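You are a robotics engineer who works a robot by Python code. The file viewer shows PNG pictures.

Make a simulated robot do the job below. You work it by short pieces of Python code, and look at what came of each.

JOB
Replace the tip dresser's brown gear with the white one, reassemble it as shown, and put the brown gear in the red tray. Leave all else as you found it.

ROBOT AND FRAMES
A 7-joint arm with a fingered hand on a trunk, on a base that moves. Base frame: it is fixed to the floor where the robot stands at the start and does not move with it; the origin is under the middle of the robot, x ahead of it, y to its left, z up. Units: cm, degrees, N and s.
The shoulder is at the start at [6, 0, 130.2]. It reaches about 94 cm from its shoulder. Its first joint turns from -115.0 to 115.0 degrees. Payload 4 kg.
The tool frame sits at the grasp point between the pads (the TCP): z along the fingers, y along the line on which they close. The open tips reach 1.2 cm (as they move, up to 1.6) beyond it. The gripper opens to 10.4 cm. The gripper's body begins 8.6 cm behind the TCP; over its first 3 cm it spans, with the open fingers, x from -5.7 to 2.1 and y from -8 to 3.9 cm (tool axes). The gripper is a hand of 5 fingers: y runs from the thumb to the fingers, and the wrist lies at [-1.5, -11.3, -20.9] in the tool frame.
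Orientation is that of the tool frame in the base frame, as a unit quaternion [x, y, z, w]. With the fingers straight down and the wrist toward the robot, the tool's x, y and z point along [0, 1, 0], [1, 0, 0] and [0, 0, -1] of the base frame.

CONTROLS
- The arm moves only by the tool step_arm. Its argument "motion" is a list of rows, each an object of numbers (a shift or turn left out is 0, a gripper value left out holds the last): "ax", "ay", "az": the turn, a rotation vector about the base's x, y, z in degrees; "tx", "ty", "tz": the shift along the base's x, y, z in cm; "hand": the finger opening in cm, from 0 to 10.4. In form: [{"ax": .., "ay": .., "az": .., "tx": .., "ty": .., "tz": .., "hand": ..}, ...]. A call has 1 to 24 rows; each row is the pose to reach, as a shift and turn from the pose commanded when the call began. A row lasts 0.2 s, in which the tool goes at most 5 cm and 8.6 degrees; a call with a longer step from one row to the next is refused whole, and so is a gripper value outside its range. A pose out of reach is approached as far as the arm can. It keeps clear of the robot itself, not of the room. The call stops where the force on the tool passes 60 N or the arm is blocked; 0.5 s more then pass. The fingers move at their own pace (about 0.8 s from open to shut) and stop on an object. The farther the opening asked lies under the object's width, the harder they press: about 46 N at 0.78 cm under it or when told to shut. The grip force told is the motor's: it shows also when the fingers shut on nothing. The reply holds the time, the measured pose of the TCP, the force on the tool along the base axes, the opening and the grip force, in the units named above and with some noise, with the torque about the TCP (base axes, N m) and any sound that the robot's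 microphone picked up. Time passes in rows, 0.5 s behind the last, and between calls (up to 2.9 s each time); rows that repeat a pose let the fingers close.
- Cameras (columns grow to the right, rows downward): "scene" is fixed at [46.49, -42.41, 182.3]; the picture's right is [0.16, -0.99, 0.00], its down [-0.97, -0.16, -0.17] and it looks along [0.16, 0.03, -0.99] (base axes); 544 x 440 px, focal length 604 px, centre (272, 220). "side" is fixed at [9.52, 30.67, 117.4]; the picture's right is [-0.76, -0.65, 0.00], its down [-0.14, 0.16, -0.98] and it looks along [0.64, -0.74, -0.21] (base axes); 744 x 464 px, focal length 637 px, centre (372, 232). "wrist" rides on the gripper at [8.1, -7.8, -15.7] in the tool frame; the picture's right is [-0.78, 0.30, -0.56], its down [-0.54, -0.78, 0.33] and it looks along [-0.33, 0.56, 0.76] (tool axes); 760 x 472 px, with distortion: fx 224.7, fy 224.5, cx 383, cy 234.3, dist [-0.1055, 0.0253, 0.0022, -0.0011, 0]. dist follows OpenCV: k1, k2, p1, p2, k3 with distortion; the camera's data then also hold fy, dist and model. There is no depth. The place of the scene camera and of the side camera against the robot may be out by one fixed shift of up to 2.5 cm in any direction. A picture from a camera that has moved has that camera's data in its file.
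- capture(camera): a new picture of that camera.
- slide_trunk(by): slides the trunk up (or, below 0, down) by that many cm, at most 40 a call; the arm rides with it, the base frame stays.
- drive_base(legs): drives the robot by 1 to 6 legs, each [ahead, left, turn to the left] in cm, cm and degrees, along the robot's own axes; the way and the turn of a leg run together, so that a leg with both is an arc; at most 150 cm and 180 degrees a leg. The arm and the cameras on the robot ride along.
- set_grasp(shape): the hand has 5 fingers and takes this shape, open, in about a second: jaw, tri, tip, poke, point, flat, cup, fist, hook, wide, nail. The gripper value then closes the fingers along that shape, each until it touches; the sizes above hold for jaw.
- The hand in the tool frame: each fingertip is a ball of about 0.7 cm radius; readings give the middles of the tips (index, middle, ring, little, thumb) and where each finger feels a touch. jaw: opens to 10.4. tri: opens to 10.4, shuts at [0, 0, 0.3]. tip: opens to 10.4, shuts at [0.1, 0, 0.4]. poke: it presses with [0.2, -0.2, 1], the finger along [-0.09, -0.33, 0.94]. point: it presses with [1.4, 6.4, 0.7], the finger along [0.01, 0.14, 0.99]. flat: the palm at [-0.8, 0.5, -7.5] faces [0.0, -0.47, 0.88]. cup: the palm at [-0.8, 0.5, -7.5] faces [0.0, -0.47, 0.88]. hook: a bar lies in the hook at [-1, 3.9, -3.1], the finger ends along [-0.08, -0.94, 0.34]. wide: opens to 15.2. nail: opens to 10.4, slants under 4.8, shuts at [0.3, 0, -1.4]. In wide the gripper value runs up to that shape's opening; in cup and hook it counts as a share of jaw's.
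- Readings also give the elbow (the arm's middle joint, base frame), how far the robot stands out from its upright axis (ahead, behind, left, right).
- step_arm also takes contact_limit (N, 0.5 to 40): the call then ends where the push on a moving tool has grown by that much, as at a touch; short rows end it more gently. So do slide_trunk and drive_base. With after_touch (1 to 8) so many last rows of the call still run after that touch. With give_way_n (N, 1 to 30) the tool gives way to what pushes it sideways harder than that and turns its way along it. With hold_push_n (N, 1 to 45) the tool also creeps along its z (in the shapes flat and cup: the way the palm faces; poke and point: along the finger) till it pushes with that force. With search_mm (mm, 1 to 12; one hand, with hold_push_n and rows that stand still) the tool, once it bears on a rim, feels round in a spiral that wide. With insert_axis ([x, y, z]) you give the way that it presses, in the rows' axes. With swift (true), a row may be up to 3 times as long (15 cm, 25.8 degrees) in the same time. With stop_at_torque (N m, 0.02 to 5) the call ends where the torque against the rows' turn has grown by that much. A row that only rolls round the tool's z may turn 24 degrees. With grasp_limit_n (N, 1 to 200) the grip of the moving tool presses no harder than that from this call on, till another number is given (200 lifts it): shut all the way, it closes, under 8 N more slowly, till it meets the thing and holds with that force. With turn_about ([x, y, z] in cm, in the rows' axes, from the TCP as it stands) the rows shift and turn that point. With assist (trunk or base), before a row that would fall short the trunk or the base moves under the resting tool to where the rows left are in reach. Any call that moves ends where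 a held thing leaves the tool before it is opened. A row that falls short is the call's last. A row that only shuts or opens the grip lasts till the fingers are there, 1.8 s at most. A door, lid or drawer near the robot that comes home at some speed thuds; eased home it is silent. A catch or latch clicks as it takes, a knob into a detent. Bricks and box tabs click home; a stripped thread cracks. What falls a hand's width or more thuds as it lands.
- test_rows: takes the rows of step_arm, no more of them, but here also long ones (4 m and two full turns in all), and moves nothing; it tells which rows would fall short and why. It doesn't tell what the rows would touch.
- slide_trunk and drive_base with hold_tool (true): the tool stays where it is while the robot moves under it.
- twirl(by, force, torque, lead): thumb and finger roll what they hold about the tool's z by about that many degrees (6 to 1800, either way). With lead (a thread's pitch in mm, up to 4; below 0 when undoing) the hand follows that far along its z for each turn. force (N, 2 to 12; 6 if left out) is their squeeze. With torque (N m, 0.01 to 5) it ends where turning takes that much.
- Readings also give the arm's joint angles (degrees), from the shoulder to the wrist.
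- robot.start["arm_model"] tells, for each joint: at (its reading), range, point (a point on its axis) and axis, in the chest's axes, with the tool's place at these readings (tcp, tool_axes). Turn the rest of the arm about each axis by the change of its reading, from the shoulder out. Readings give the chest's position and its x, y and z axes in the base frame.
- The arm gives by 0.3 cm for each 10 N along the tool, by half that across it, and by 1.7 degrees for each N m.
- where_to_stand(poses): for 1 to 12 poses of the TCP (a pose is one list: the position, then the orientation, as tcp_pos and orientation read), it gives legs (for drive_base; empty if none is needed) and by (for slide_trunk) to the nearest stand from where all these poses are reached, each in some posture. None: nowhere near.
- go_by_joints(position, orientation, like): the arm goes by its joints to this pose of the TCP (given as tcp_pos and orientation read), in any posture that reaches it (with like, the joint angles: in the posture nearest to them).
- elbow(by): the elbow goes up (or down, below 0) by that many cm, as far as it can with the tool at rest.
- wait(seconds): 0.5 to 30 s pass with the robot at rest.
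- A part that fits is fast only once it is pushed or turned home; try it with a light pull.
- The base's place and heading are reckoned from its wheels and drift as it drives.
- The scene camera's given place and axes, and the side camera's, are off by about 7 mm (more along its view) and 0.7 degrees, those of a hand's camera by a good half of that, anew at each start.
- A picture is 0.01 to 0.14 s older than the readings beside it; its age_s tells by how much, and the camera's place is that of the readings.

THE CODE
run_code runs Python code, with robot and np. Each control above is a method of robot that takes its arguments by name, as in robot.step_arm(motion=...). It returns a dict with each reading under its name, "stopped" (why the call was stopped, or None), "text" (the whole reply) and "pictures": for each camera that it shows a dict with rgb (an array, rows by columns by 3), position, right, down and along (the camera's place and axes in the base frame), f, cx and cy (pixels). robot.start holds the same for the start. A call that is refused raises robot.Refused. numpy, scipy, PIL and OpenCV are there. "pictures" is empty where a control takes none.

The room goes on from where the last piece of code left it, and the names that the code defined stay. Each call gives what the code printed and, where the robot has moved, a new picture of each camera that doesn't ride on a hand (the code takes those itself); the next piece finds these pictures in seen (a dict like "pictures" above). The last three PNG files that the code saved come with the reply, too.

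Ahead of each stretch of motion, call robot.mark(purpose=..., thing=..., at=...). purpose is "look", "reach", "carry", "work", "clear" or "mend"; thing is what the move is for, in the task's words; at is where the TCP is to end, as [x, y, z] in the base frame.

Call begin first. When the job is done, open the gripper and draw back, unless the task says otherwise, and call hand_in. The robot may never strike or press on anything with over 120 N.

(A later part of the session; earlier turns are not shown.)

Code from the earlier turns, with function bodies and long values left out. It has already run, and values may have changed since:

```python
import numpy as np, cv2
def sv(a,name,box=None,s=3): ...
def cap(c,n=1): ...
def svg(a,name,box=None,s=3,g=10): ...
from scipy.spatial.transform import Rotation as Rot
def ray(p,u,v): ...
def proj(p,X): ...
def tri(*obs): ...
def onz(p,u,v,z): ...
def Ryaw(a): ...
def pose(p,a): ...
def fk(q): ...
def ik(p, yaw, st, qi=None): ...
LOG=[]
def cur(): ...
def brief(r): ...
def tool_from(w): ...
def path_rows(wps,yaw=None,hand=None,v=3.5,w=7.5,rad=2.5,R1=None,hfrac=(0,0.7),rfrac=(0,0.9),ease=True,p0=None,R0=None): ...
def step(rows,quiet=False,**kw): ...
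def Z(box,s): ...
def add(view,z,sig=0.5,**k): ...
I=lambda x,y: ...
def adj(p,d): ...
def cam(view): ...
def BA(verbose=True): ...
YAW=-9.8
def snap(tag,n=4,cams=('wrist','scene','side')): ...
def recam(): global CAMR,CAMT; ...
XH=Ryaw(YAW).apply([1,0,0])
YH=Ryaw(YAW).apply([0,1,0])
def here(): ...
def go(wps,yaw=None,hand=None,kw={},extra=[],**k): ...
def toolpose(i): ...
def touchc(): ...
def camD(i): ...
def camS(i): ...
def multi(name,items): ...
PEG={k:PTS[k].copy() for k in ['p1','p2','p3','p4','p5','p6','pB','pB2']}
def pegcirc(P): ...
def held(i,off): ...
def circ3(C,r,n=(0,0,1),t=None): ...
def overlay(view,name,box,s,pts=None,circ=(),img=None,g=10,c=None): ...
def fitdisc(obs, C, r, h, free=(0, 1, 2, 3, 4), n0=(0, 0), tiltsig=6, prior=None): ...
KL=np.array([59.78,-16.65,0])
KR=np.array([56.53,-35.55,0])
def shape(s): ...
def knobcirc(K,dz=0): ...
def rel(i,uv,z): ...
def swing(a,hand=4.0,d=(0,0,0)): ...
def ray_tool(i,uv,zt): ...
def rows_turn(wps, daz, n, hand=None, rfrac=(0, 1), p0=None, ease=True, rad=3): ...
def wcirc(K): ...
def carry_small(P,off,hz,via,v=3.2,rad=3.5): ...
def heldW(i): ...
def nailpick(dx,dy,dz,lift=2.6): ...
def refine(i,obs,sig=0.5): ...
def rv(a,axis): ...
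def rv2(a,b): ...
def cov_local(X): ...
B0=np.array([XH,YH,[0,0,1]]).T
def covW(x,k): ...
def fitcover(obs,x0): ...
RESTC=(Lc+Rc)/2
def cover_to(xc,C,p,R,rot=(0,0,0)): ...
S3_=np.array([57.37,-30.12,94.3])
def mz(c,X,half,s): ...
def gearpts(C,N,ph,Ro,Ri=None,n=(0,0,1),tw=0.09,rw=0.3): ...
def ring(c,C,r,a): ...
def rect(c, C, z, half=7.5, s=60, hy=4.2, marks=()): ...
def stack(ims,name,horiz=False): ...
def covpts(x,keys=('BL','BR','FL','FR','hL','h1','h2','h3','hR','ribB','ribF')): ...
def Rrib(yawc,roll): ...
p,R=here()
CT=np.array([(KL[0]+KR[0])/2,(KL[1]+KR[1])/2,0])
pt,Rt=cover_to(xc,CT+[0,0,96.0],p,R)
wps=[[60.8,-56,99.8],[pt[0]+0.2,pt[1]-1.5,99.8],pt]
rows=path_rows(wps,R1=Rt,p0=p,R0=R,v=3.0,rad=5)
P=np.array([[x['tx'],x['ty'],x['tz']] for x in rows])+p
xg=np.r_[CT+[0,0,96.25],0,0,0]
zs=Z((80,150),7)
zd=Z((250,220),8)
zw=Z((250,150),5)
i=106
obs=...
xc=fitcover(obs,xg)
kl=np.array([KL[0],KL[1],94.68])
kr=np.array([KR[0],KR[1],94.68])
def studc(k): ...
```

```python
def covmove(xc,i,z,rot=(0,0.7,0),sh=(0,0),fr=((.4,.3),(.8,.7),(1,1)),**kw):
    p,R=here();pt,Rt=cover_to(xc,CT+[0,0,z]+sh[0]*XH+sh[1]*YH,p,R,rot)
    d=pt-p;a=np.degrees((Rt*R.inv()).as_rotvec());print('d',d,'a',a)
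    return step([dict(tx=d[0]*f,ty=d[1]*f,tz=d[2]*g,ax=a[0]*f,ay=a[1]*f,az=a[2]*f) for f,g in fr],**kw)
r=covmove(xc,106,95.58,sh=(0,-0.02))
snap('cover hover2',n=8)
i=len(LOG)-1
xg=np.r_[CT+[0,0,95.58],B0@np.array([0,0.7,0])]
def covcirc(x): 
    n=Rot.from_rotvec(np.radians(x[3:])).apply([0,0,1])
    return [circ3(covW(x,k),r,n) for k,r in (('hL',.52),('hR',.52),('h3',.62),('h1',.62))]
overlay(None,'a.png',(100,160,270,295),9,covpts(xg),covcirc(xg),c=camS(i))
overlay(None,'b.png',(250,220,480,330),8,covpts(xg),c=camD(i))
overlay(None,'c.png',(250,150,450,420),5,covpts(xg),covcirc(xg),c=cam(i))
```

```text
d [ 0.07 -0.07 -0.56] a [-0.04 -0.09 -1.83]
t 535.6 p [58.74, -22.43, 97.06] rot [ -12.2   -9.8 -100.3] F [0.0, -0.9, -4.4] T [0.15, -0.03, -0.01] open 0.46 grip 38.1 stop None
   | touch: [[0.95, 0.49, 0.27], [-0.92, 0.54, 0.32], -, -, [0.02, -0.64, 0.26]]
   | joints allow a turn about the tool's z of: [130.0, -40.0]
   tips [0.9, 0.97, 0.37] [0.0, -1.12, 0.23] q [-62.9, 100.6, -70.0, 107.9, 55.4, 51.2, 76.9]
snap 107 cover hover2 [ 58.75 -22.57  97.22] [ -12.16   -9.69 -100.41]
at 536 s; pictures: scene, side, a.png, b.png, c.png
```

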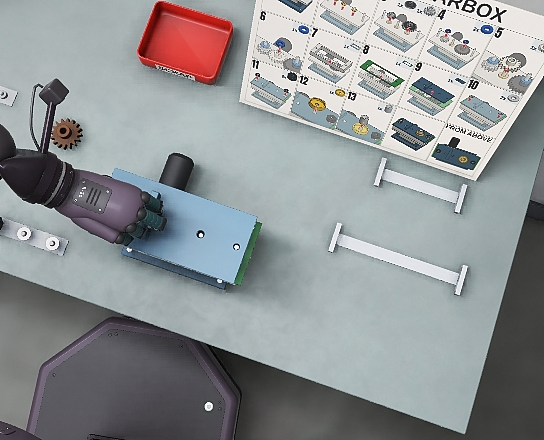

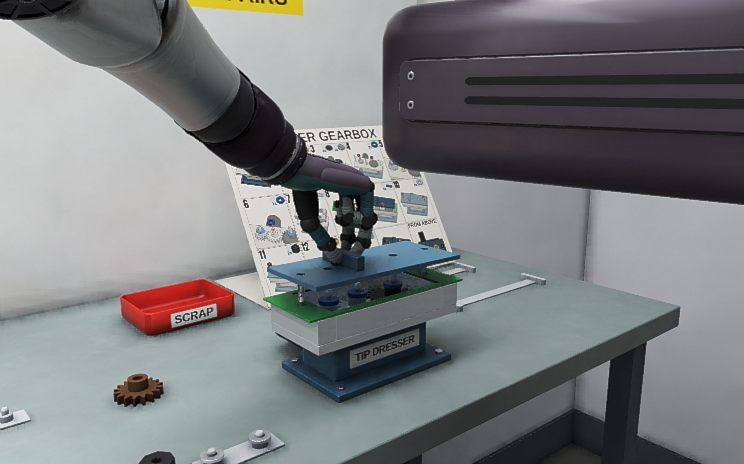

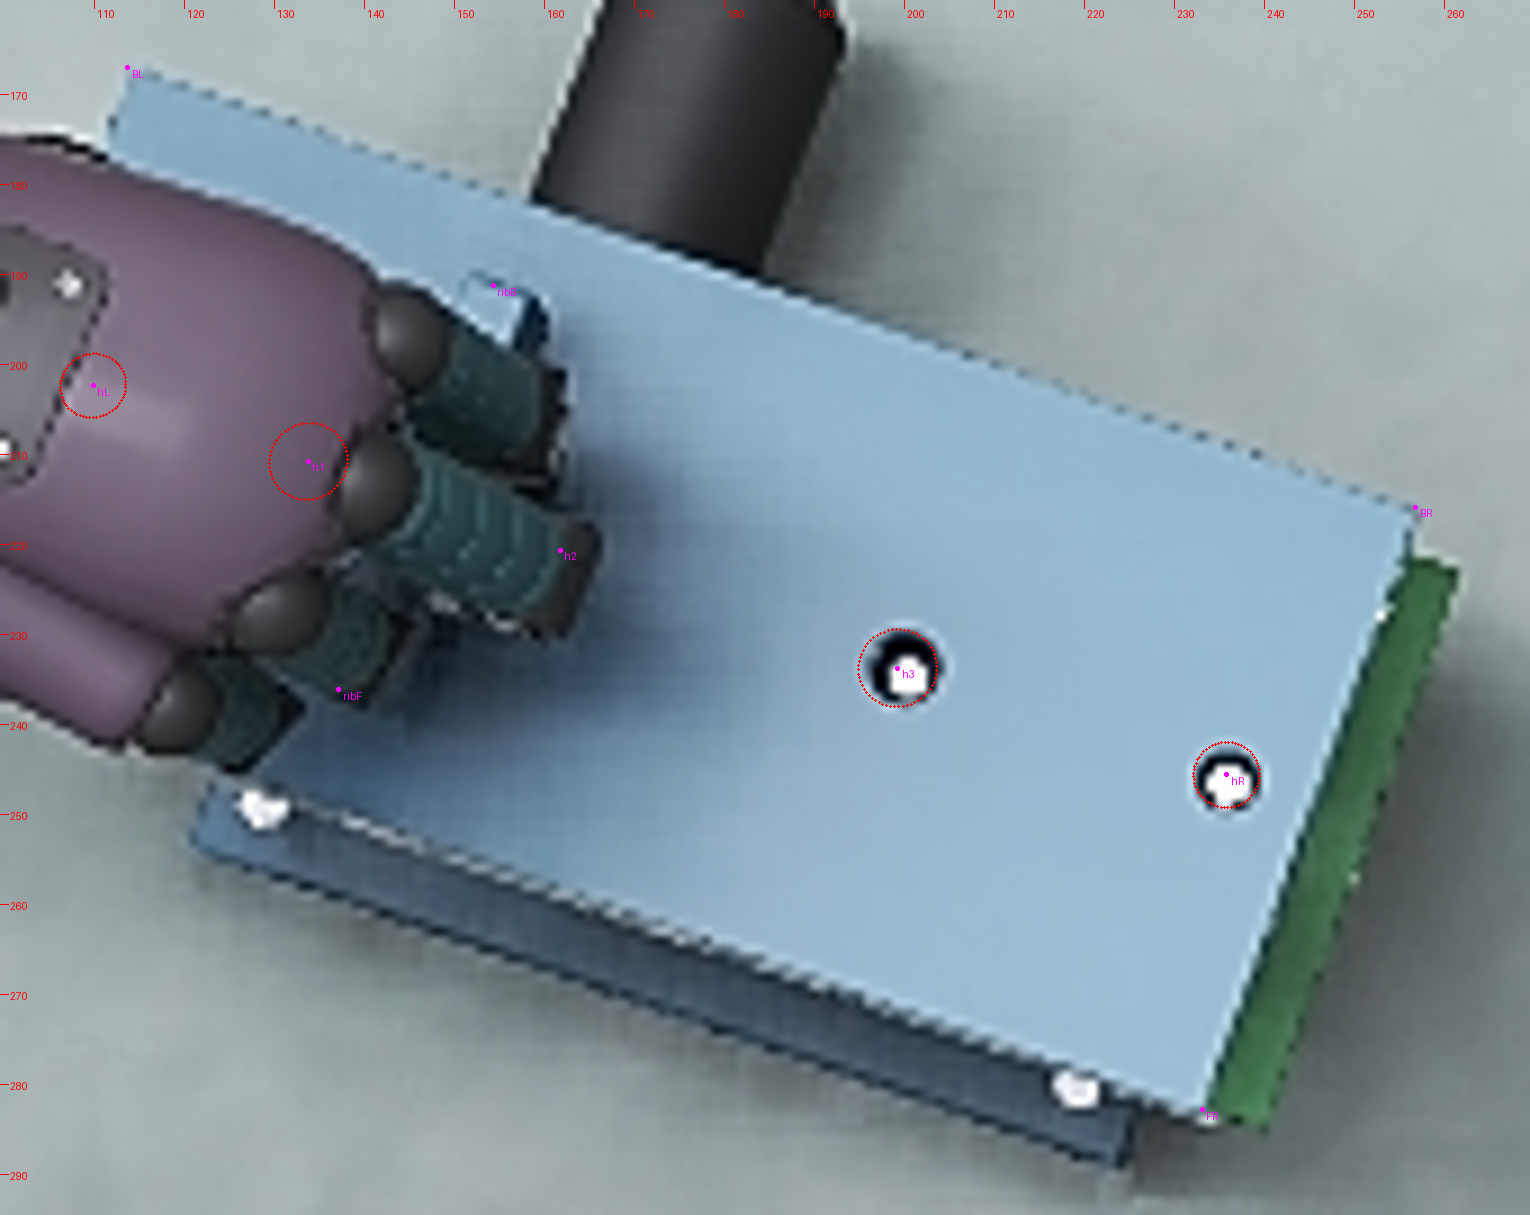

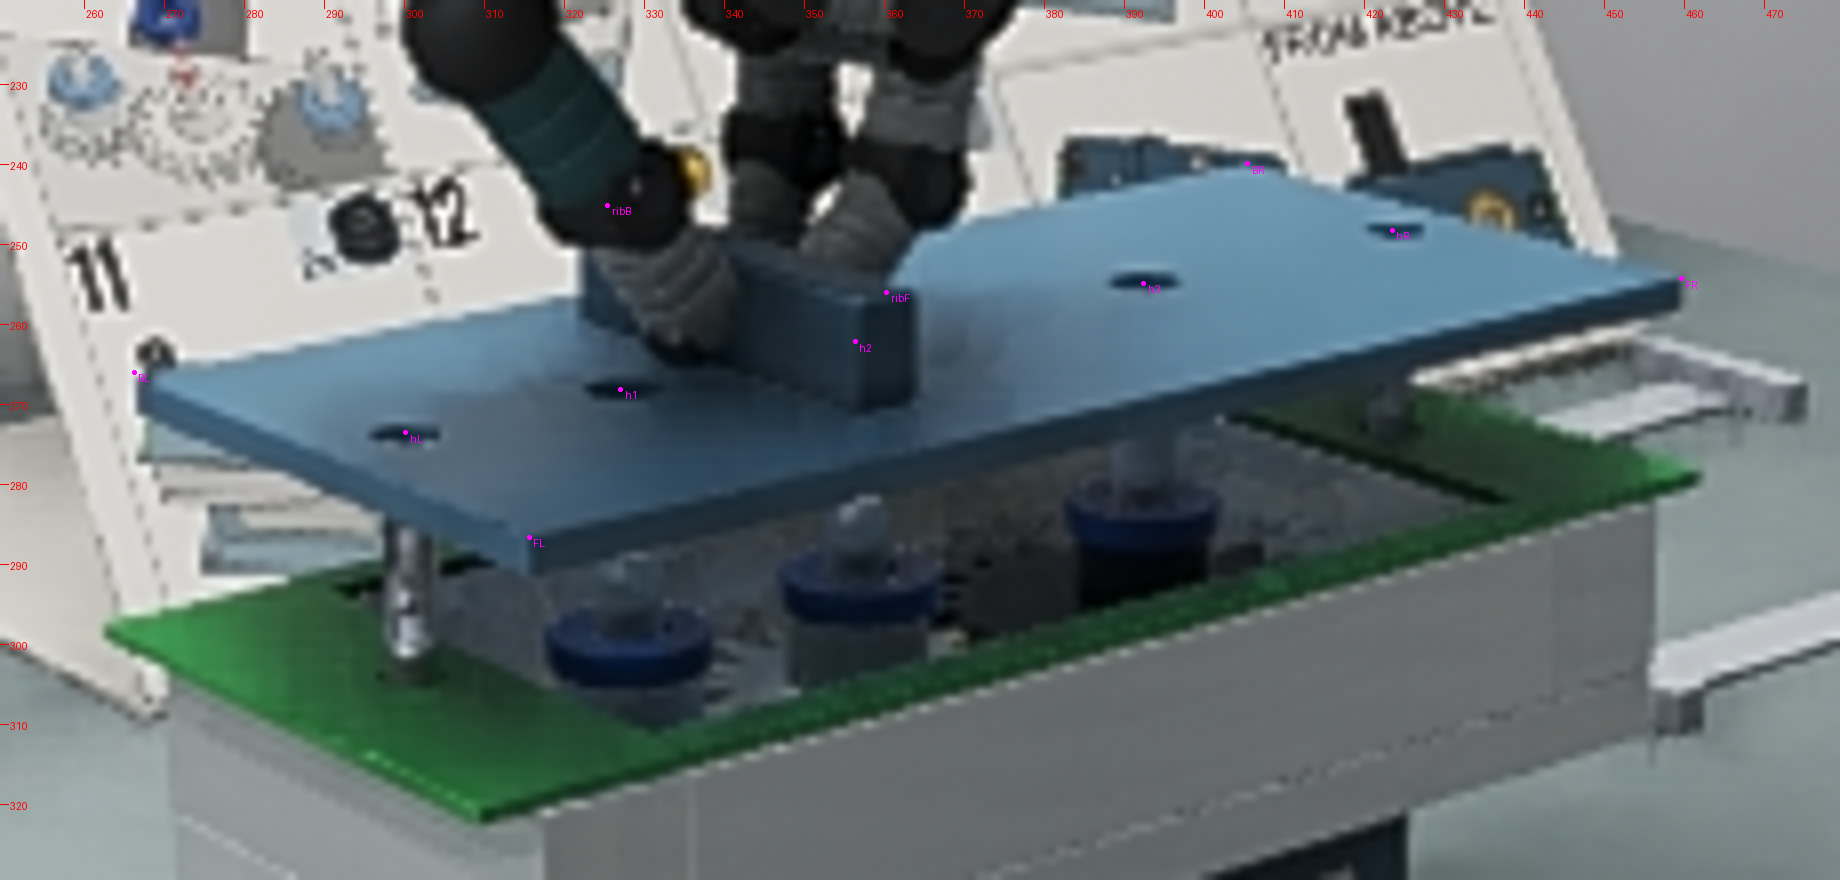

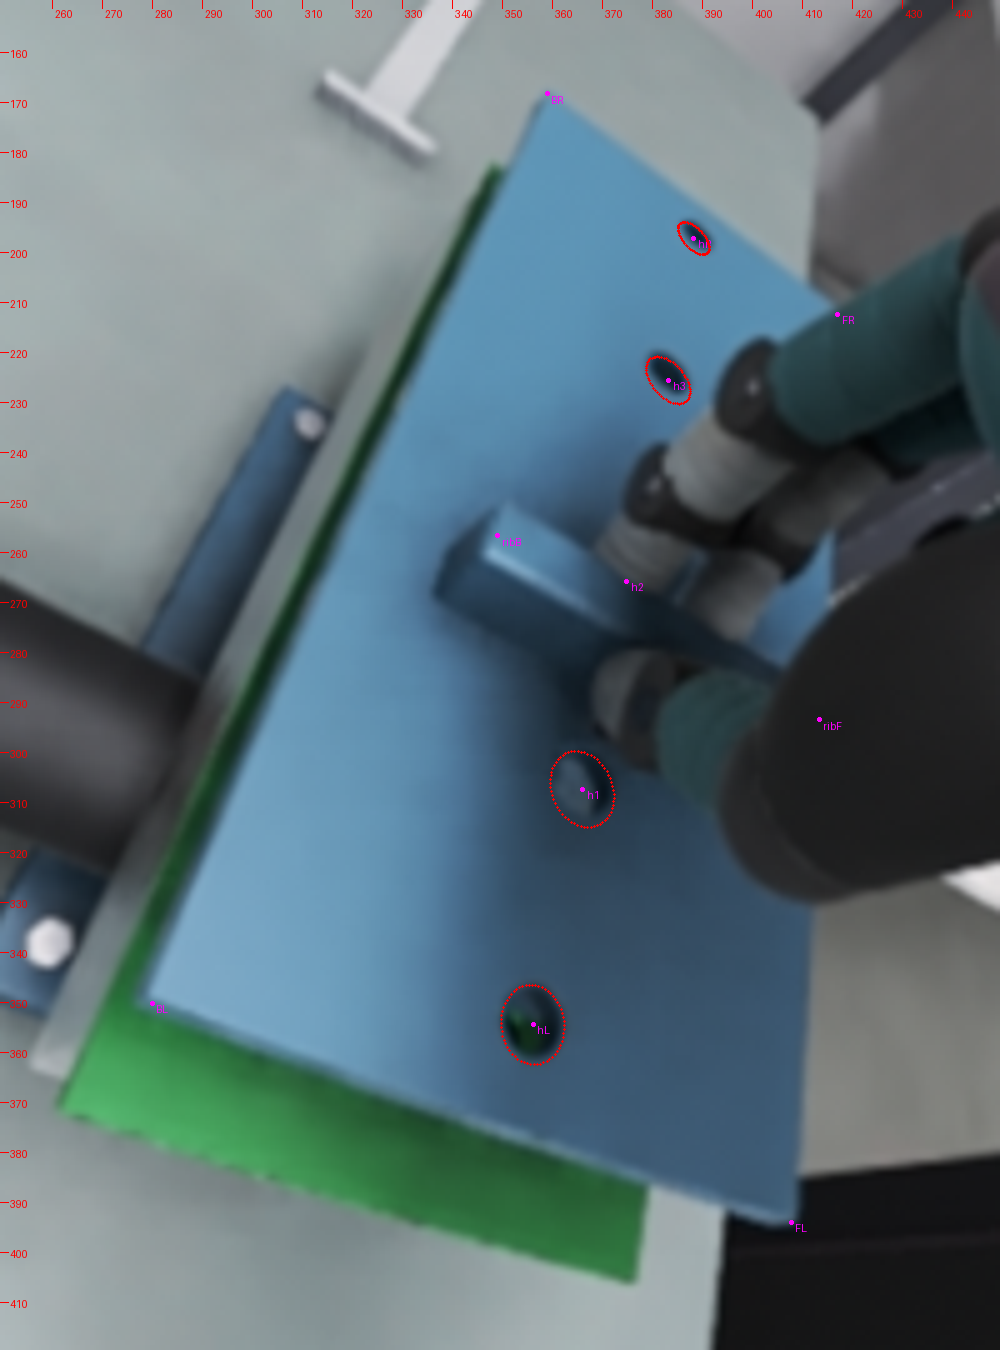

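```python
s=0.04*XH
zsq=np.r_[np.arange(-.2,-1.1,-.2),np.arange(-1.3,-3.3,-.3)]
rows=[dict(tx=s[0],ty=s[1],tz=z,**rv(-0.7*np.clip((-z-0.8)/1.0,0,1),YH)) for z in zsq]
r=step(rows,contact_limit=4.5)
snap('cover lowered',n=6)
i=len(LOG)-1
xs=np.r_[CT+[0,0,92.67],0,0,0]
overlay(None,'a.png',(100,160,270,295),7,covpts(xs),covcirc(xs),c=camS(i))
overlay(None,'b.png',(250,230,480,340),8,covpts(xs),c=camD(i))
overlay(None,'c.png',(250,150,450,420),4,covpts(xs),covcirc(xs),c=cam(i))
```

```text
t 538.9 p [58.76, -22.55, 94.22] rot [ -13.1  -10.3 -100.1] F [-0.8, -0.1, -2.4] T [0.14, -0.05, 0.04] open 0.46 grip 37.9 stop stopped in row 12: the force on the tool changed by as much as was asked; the commanded pose now lies on the row's line, as far along as the tool got
   | touch: [[0.75, 0.46, 0.32], [-0.96, 0.47, 0.4], -, -, [0.03, -0.66, 0.33]]
   | joints allow a turn about the tool's z of: [130.0, -360.0]
   | stopped in row 12: the force on the tool changed by as much as was asked; the commanded pose now lies on the row's line, as far along as the tool got
   tips [0.78, 0.96, 0.35] [0.0, -1.12, 0.23] q [-62.5, 103.3, -66.9, 104.9, 55.2, 50.0, 81.0]
snap 108 cover lowered [ 58.87 -22.73  94.25] [ -13.09  -10.22 -100.21]
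at 539 s; pictures: scene, side, a.png, b.png, c.png
```

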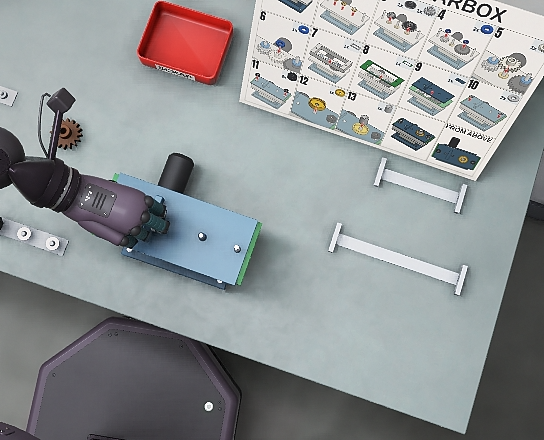

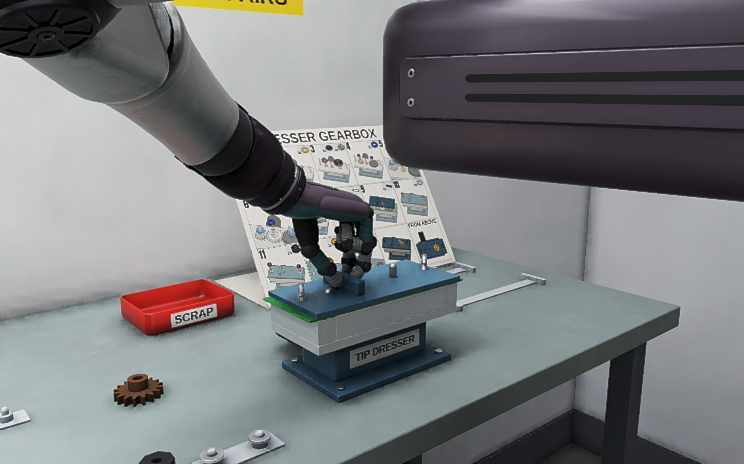

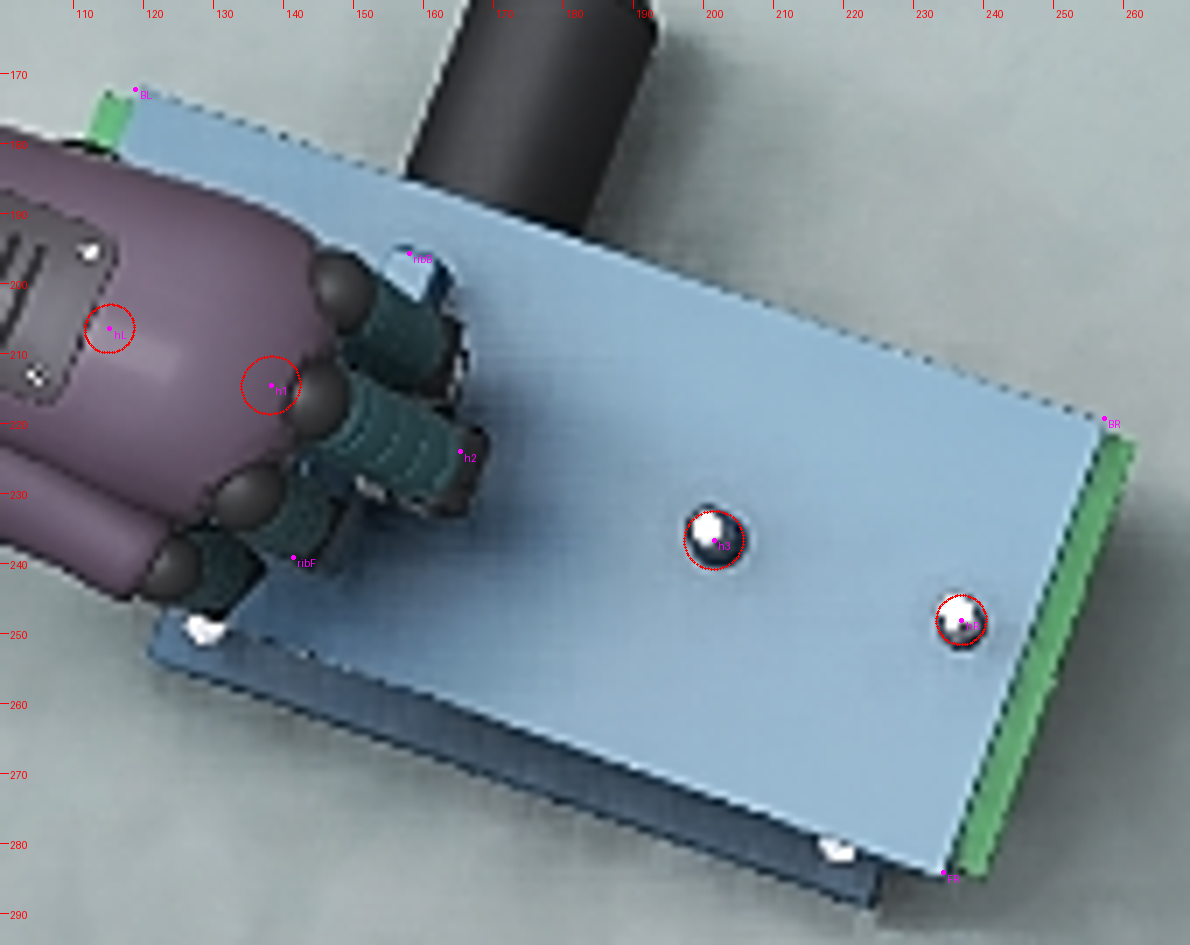

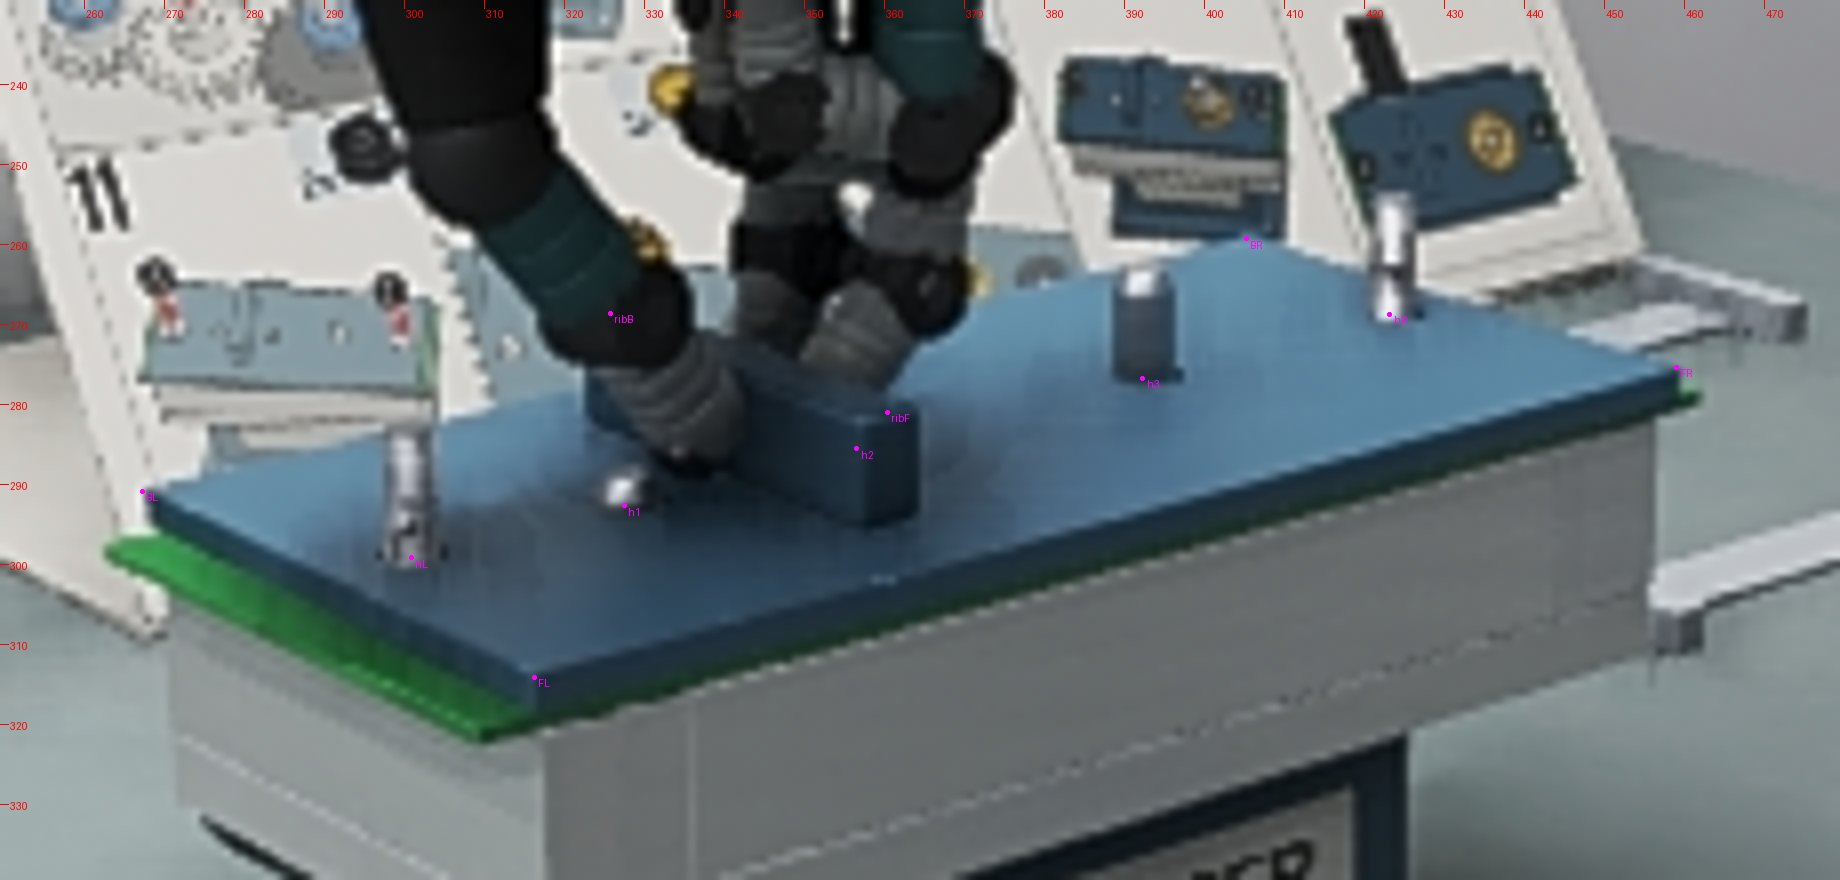

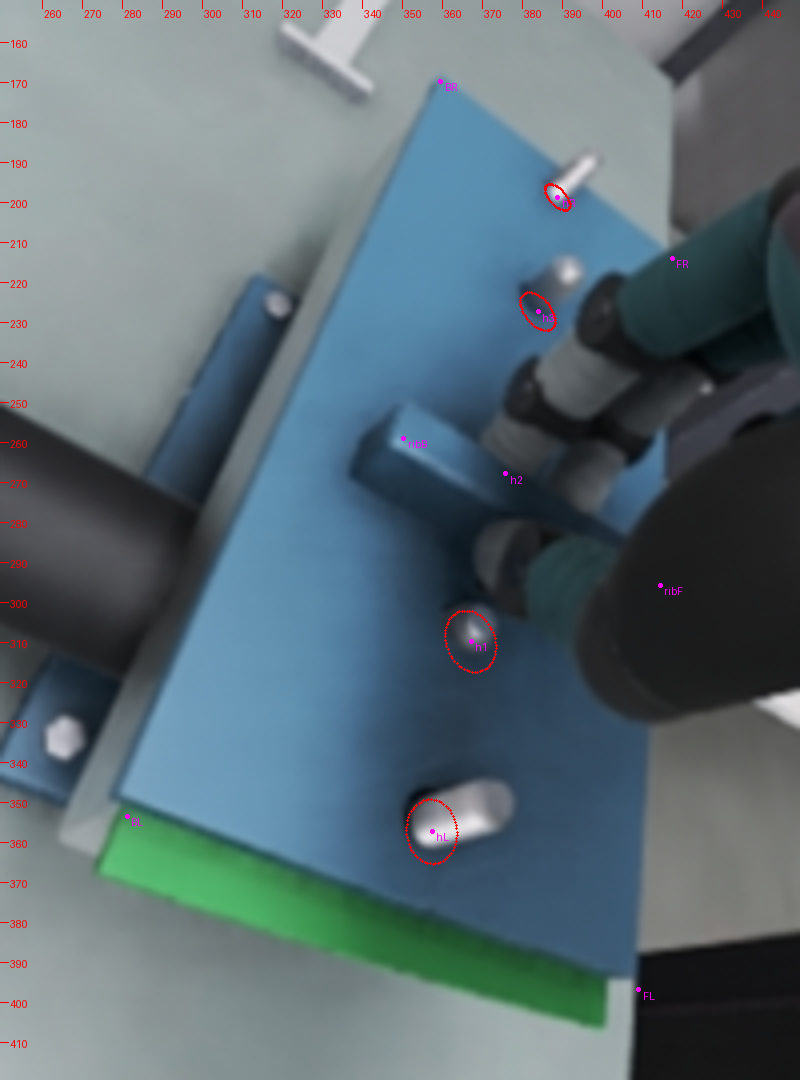

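```python
robot.mark(purpose='clear',thing='blue cover',at=[58.8,-22.4,97.5])
step([dict(tz=-0.08),dict(tz=-0.08,hand=0.8),dict(tz=-0.02,hand=1.35),dict(tz=0.5,hand=1.5),dict(tz=1.5,hand=1.7)],quiet=True)
offS0=np.array([0.06,0.1,0])
W1=PEG['p1']*[1,1,0]+[0,0,83.12]
tW=W1-Ryaw(YAW).apply(offS0);tW[2]=83.33
robot.mark(purpose='reach',thing='right washer on its peg',at=[float(v) for v in tW])
p0,R0=here()
wps=[p0+[0,0.5,3.5],[55,-8,98],tW+[0,0,7],tW+[0,0,2.3]]
rows=path_rows(wps,YAW,3.4,p0=p0,R0=R0,rad=4,rfrac=(0.05,0.85));print(len(rows),robot.test_rows(motion=rows)['text'])
r=go(wps,YAW,3.4,rad=4,rfrac=(0.05,0.85),hfrac=(0.15,0.7))
snap('over washer1',n=6)
i=len(LOG)-1
multi('a.png',[(cam(i),W1,50,9,{'p1':PEG['p1']},[(W1,1.125),(PEG['p1'],.4)]),(camD(i),W1,35,13,{'p1':PEG['p1']},[(W1,1.125),(PEG['p1'],.4)])])
overlay(None,'b.png',(250,230,480,340),8,covpts(xs),c=camD(i))
```

```text
20 every row is in reach
fingertips at the last pose, as now bent (base frame): [[55.2, -4.5, 85.3], [54.9, -6.3, 85.3], [52.5, -7.5, 91.5], [52.1, -8.5, 92.0], [51.9, -4.8, 85.4]]
t 545.4 p [53.67, -5.06, 85.67] rot [ -0.2   0.2 -10. ] F [0.4, 0.2, -0.1] T [0.02, 0.02, 0.0] open 3.15 grip 0.1 stop None
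   | joints allow a turn about the tool's z of: [40.0, -190.0]
   tips [0.93, 2.39, 0.42] [-0.05, -2.52, 0.27] q [-39.9, 78.2, -14.6, 126.1, 17.1, -50.1, 35.9]
snap 109 over washer1 [53.72 -5.04 85.57] [ -0.09   0.17 -10.07]
at 545 s; pictures: scene, side, a.png, b.png
```

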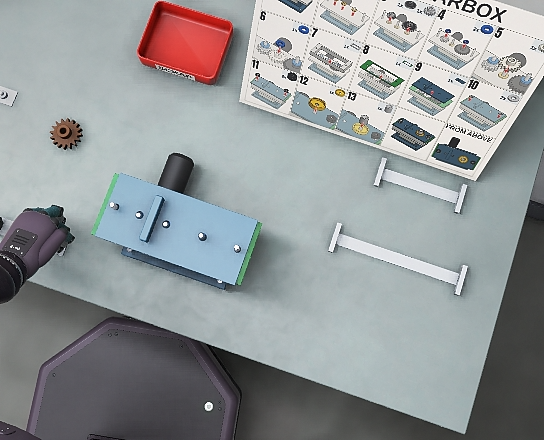

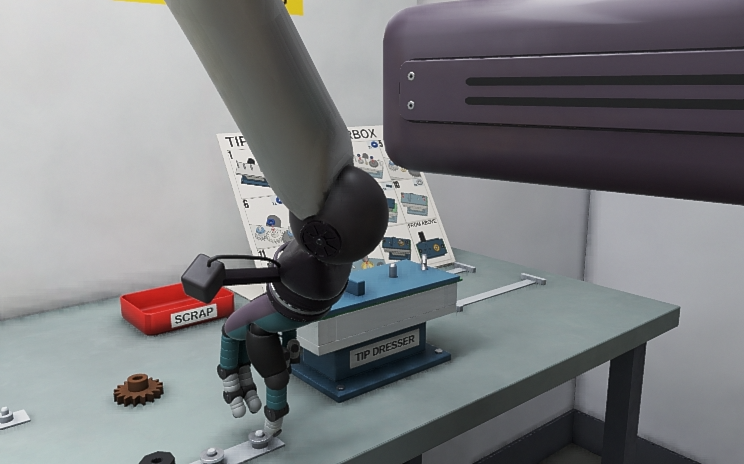

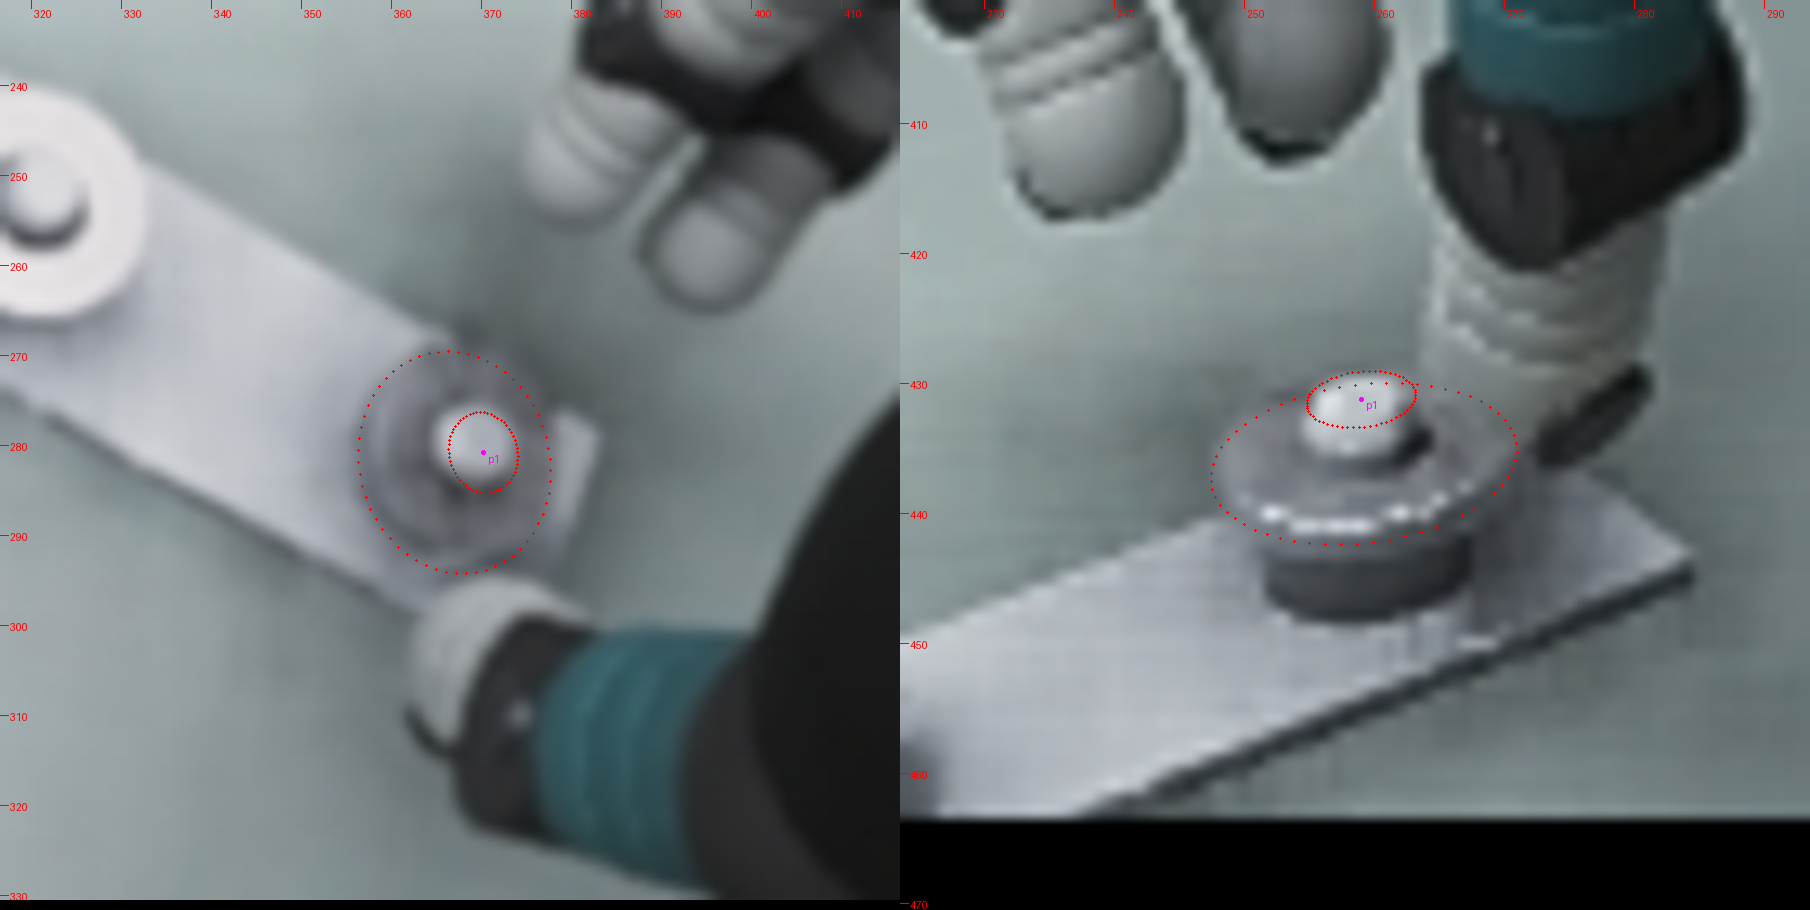

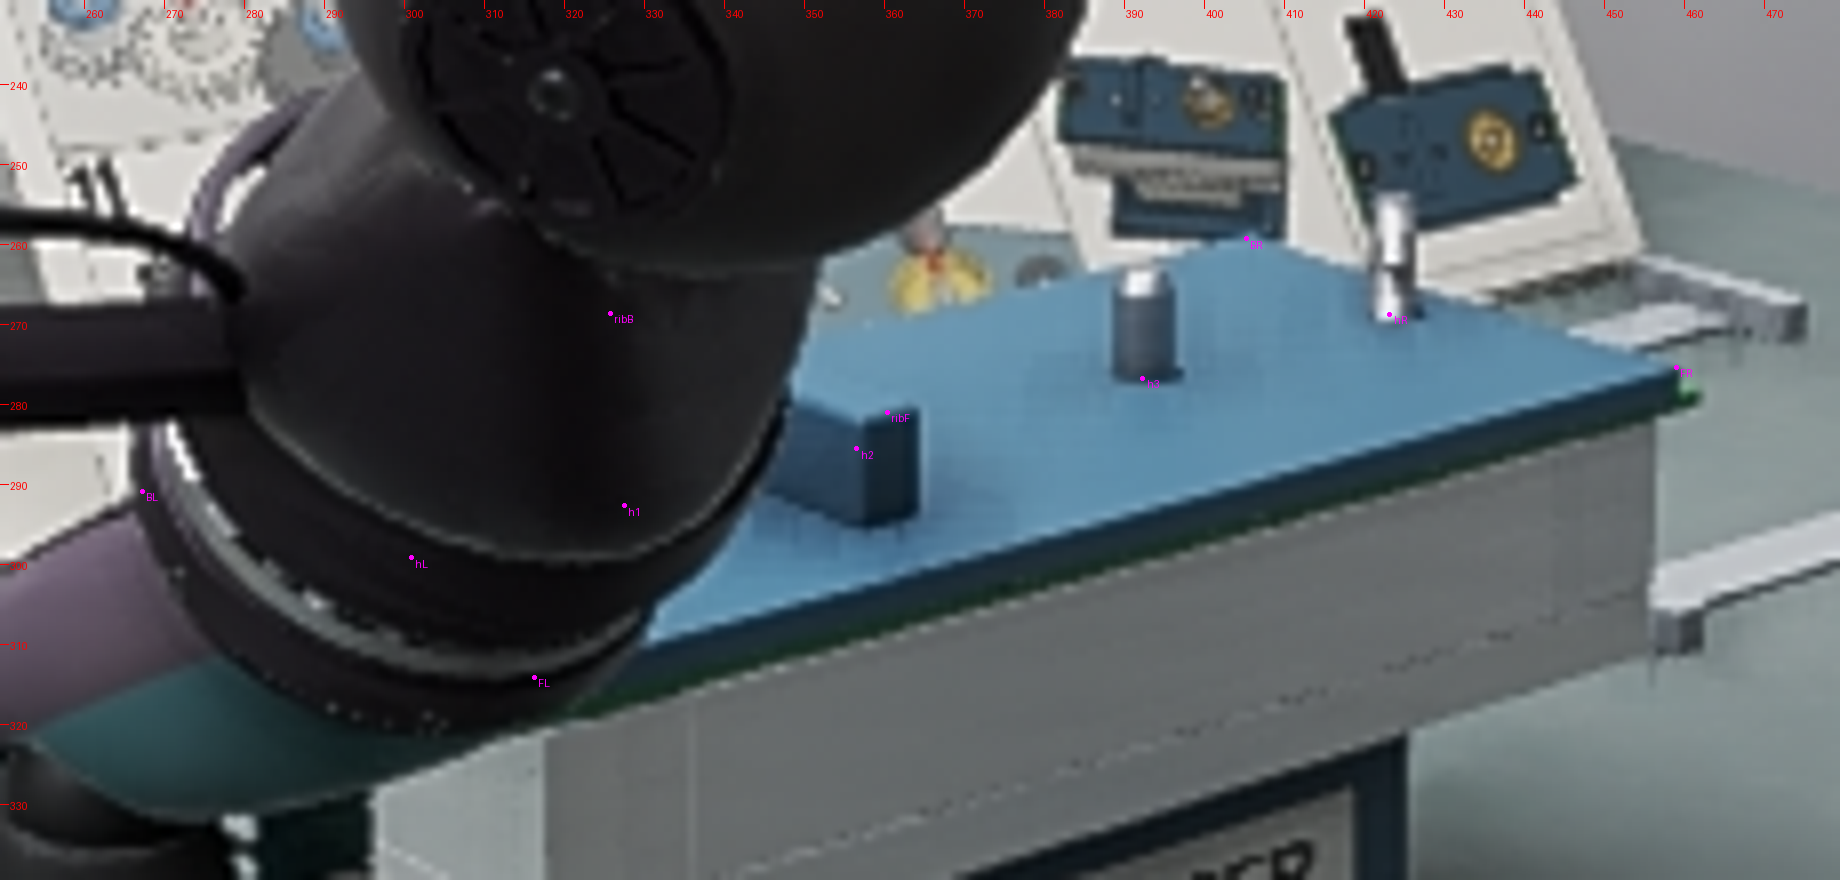

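```python
i=109;zw=mz(cam(i),W1,50,9)
X,o=rel(i,zw(474,444),83.64);print(X,o)
p,R=toolpose(i);d=X-Ryaw(YAW).apply(offS0)-p;d[2]=83.36-(p[2]+cur()[0][2])/2;print(d)
rows=[dict(tx=d[0]*f,ty=d[1]*f,tz=d[2]*g,hand=h) for f,g,h in [(.5,.25,3.3),(1,.62,3.1),(1,.9,2.9),(1,1,2.7)]]
step(rows)
r=step([dict(hand=2.1),dict(hand=1.6),dict(hand=1.2),dict(hand=1.2),dict(hand=1.2),dict(hand=1.2)],grasp_limit_n=5)
snap('washer1 grip')
robot.mark(purpose='carry',thing='washer onto the right stud',at=[56.45,-35.6,93.9])
if r['gripper_force']>1.5:
    r=step([dict(tz=z) for z in (.15,.4,.75,1.1)])
snap('washer1 up')
i=len(LOG)-1
X=held(i,[0.1,0.12,0.22])
multi('a.png',[(cam(i),X,45,10,{'p1':PEG['p1']},[(X,1.125),(X,.5)]),(camD(i),X,35,13,{'p1':PEG['p1']},[(X,1.125),(X,.5)])])
```

```text
[53.7  -4.92 83.64] [ 0.12 -0.03  1.93]
[-0.13  0.08 -2.26]
t 546.5 p [53.58, -5.06, 83.52] rot [-0.2  0.2 -9.8] F [-0.3, -0.2, 0.3] T [0.02, 0.04, 0.01] open 2.58 grip 0.1 stop None
   | joints allow a turn about the tool's z of: [40.0, -150.0]
   tips [0.95, 2.06, 0.42] [-0.02, -2.17, 0.27] q [-40.2, 82.6, -14.2, 122.8, 18.0, -50.9, 36.7]
t 548.3 p [53.56, -5.08, 83.52] rot [ -0.2   0.2 -10. ] F [-0.6, -0.2, 1.0] T [0.01, 0.04, -0.01] open 1.82 grip 5.4 stop None
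   | mean force: [-0.44, 0.15, 0.05]
   | touch: [[0.5, 1.14, 0.33], [-0.41, 1.25, 0.3], -, -, [0.01, -0.85, 0.19]]
   | joints allow a turn about the tool's z of: [40.0, -150.0]
   tips [0.91, 1.52, 0.41] [-0.03, -1.4, 0.14] q [-40.1, 82.6, -14.2, 122.8, 18.0, -50.9, 36.7]
snap 110 washer1 grip [53.5  -5.05 83.55] [-0.16  0.29 -9.96]
t 549.6 p [53.42, -5.06, 84.55] rot [ -0.2   0.2 -10. ] F [0.2, -0.2, 0.8] T [0.01, 0.01, 0.03] open 1.68 grip 5.0 stop None
   | touch: [[0.53, 1.13, 0.34], [-0.43, 1.22, 0.28], -, -, [-0.02, -0.81, 0.18]]
   | joints allow a turn about the tool's z of: [40.0, -170.0]
   tips [0.91, 1.51, 0.38] [0.03, -1.45, 0.31] q [-40.2, 80.7, -14.4, 124.5, 17.7, -50.8, 36.6]
snap 111 washer1 up [53.48 -5.   84.43] [-0.05  0.2  -9.95]
at 550 s; pictures: scene, side, a.png
```

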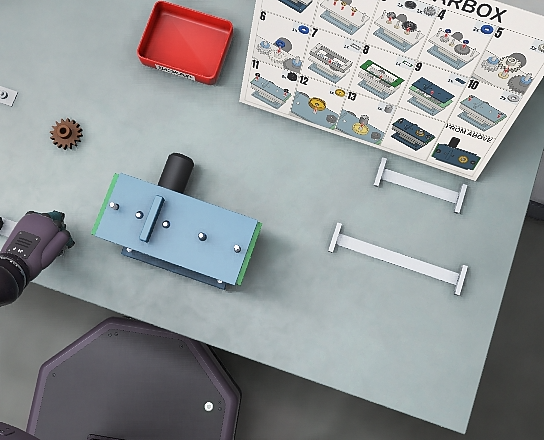

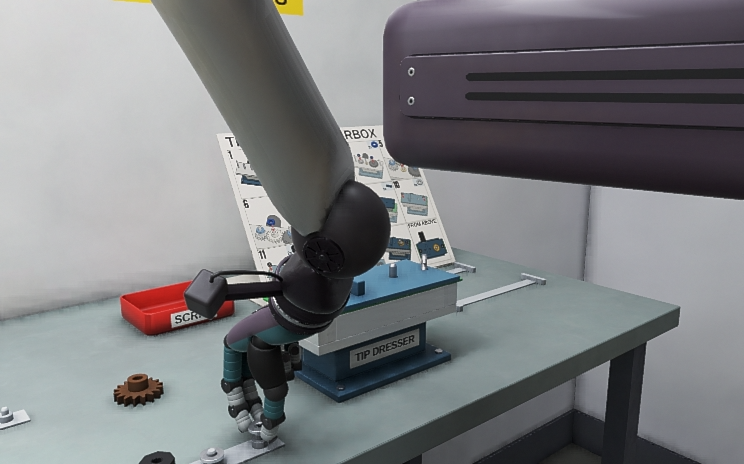

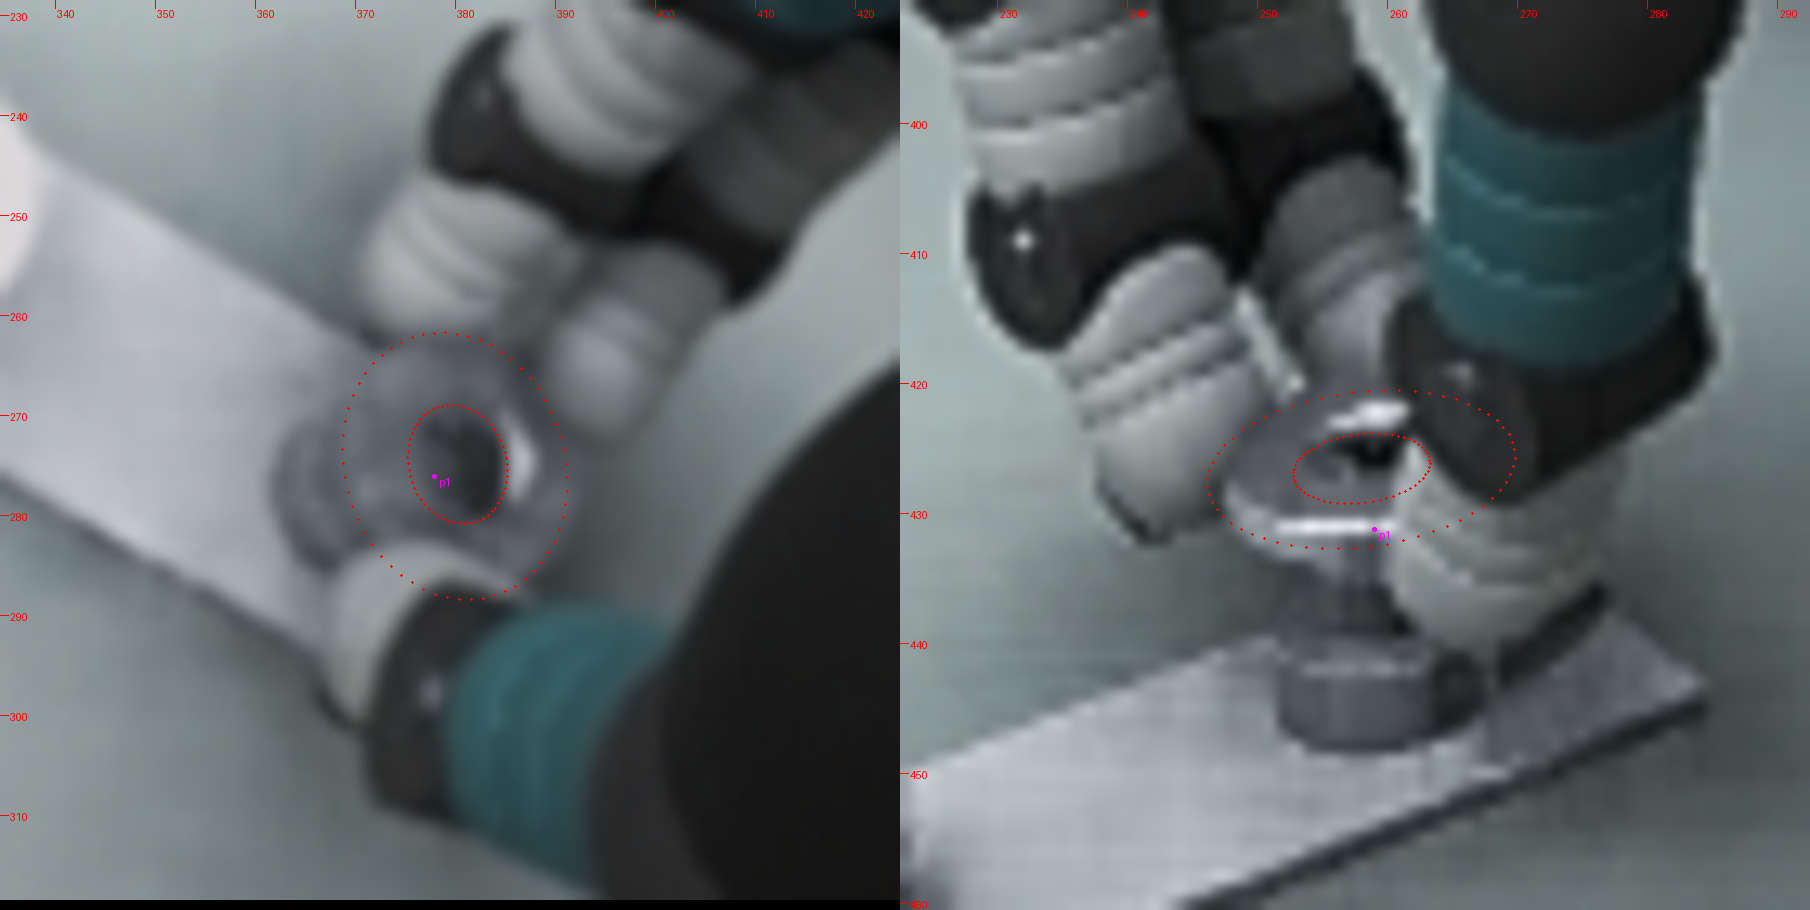

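```python
offA=np.array([0.07,0.12,0.22])
krT=np.array([56.51,-35.55,94.68])
t=krT-Ryaw(YAW).apply(offA*[1,1,0]);t[2]=96.3
p0,R0=here()
r=go([[53.8,-5.8,98.2],[t[0],t[1]+1,98.5],t],YAW,rad=4,v=3.3)
snap('washer1 over KR',n=6)
i=len(LOG)-1
X=held(i,offA);print(X)
multi('a.png',[(cam(i),X,50,9,{'k':krT,'s3':S3_},[(X,1.125),(X,.5),(krT,.4),(krT-[0,0,2.01],.52),(S3_-[0,0,1.63],.62)]),(camD(i),X-[0,0,1],30,15,{'k':krT},[(X,1.125),(X,.5),(krT,.4)])])
```

```text
t 554.4 p [56.37, -35.66, 96.36] rot [  0.2  -0.1 -10. ] F [-0.4, 0.6, 0.7] T [0.0, -0.02, 0.01] open 1.82 grip 5.2 stop None
   | touch: [[0.49, 1.1, 0.33], [-0.45, 1.13, 0.23], -, -, [-0.08, -0.76, 0.22]]
   | joints allow a turn about the tool's z of: [240.0, -310.0]
   tips [0.92, 1.48, 0.3] [-0.03, -1.36, 0.16] q [12.0, 61.8, -37.1, 120.2, -49.7, -53.9, 40.0]
snap 112 washer1 over KR [ 56.48 -35.75  96.31] [ 0.16 -0.01 -9.87]
[ 56.61 -35.7   96.09]
at 554 s; pictures: scene, side, a.png
```

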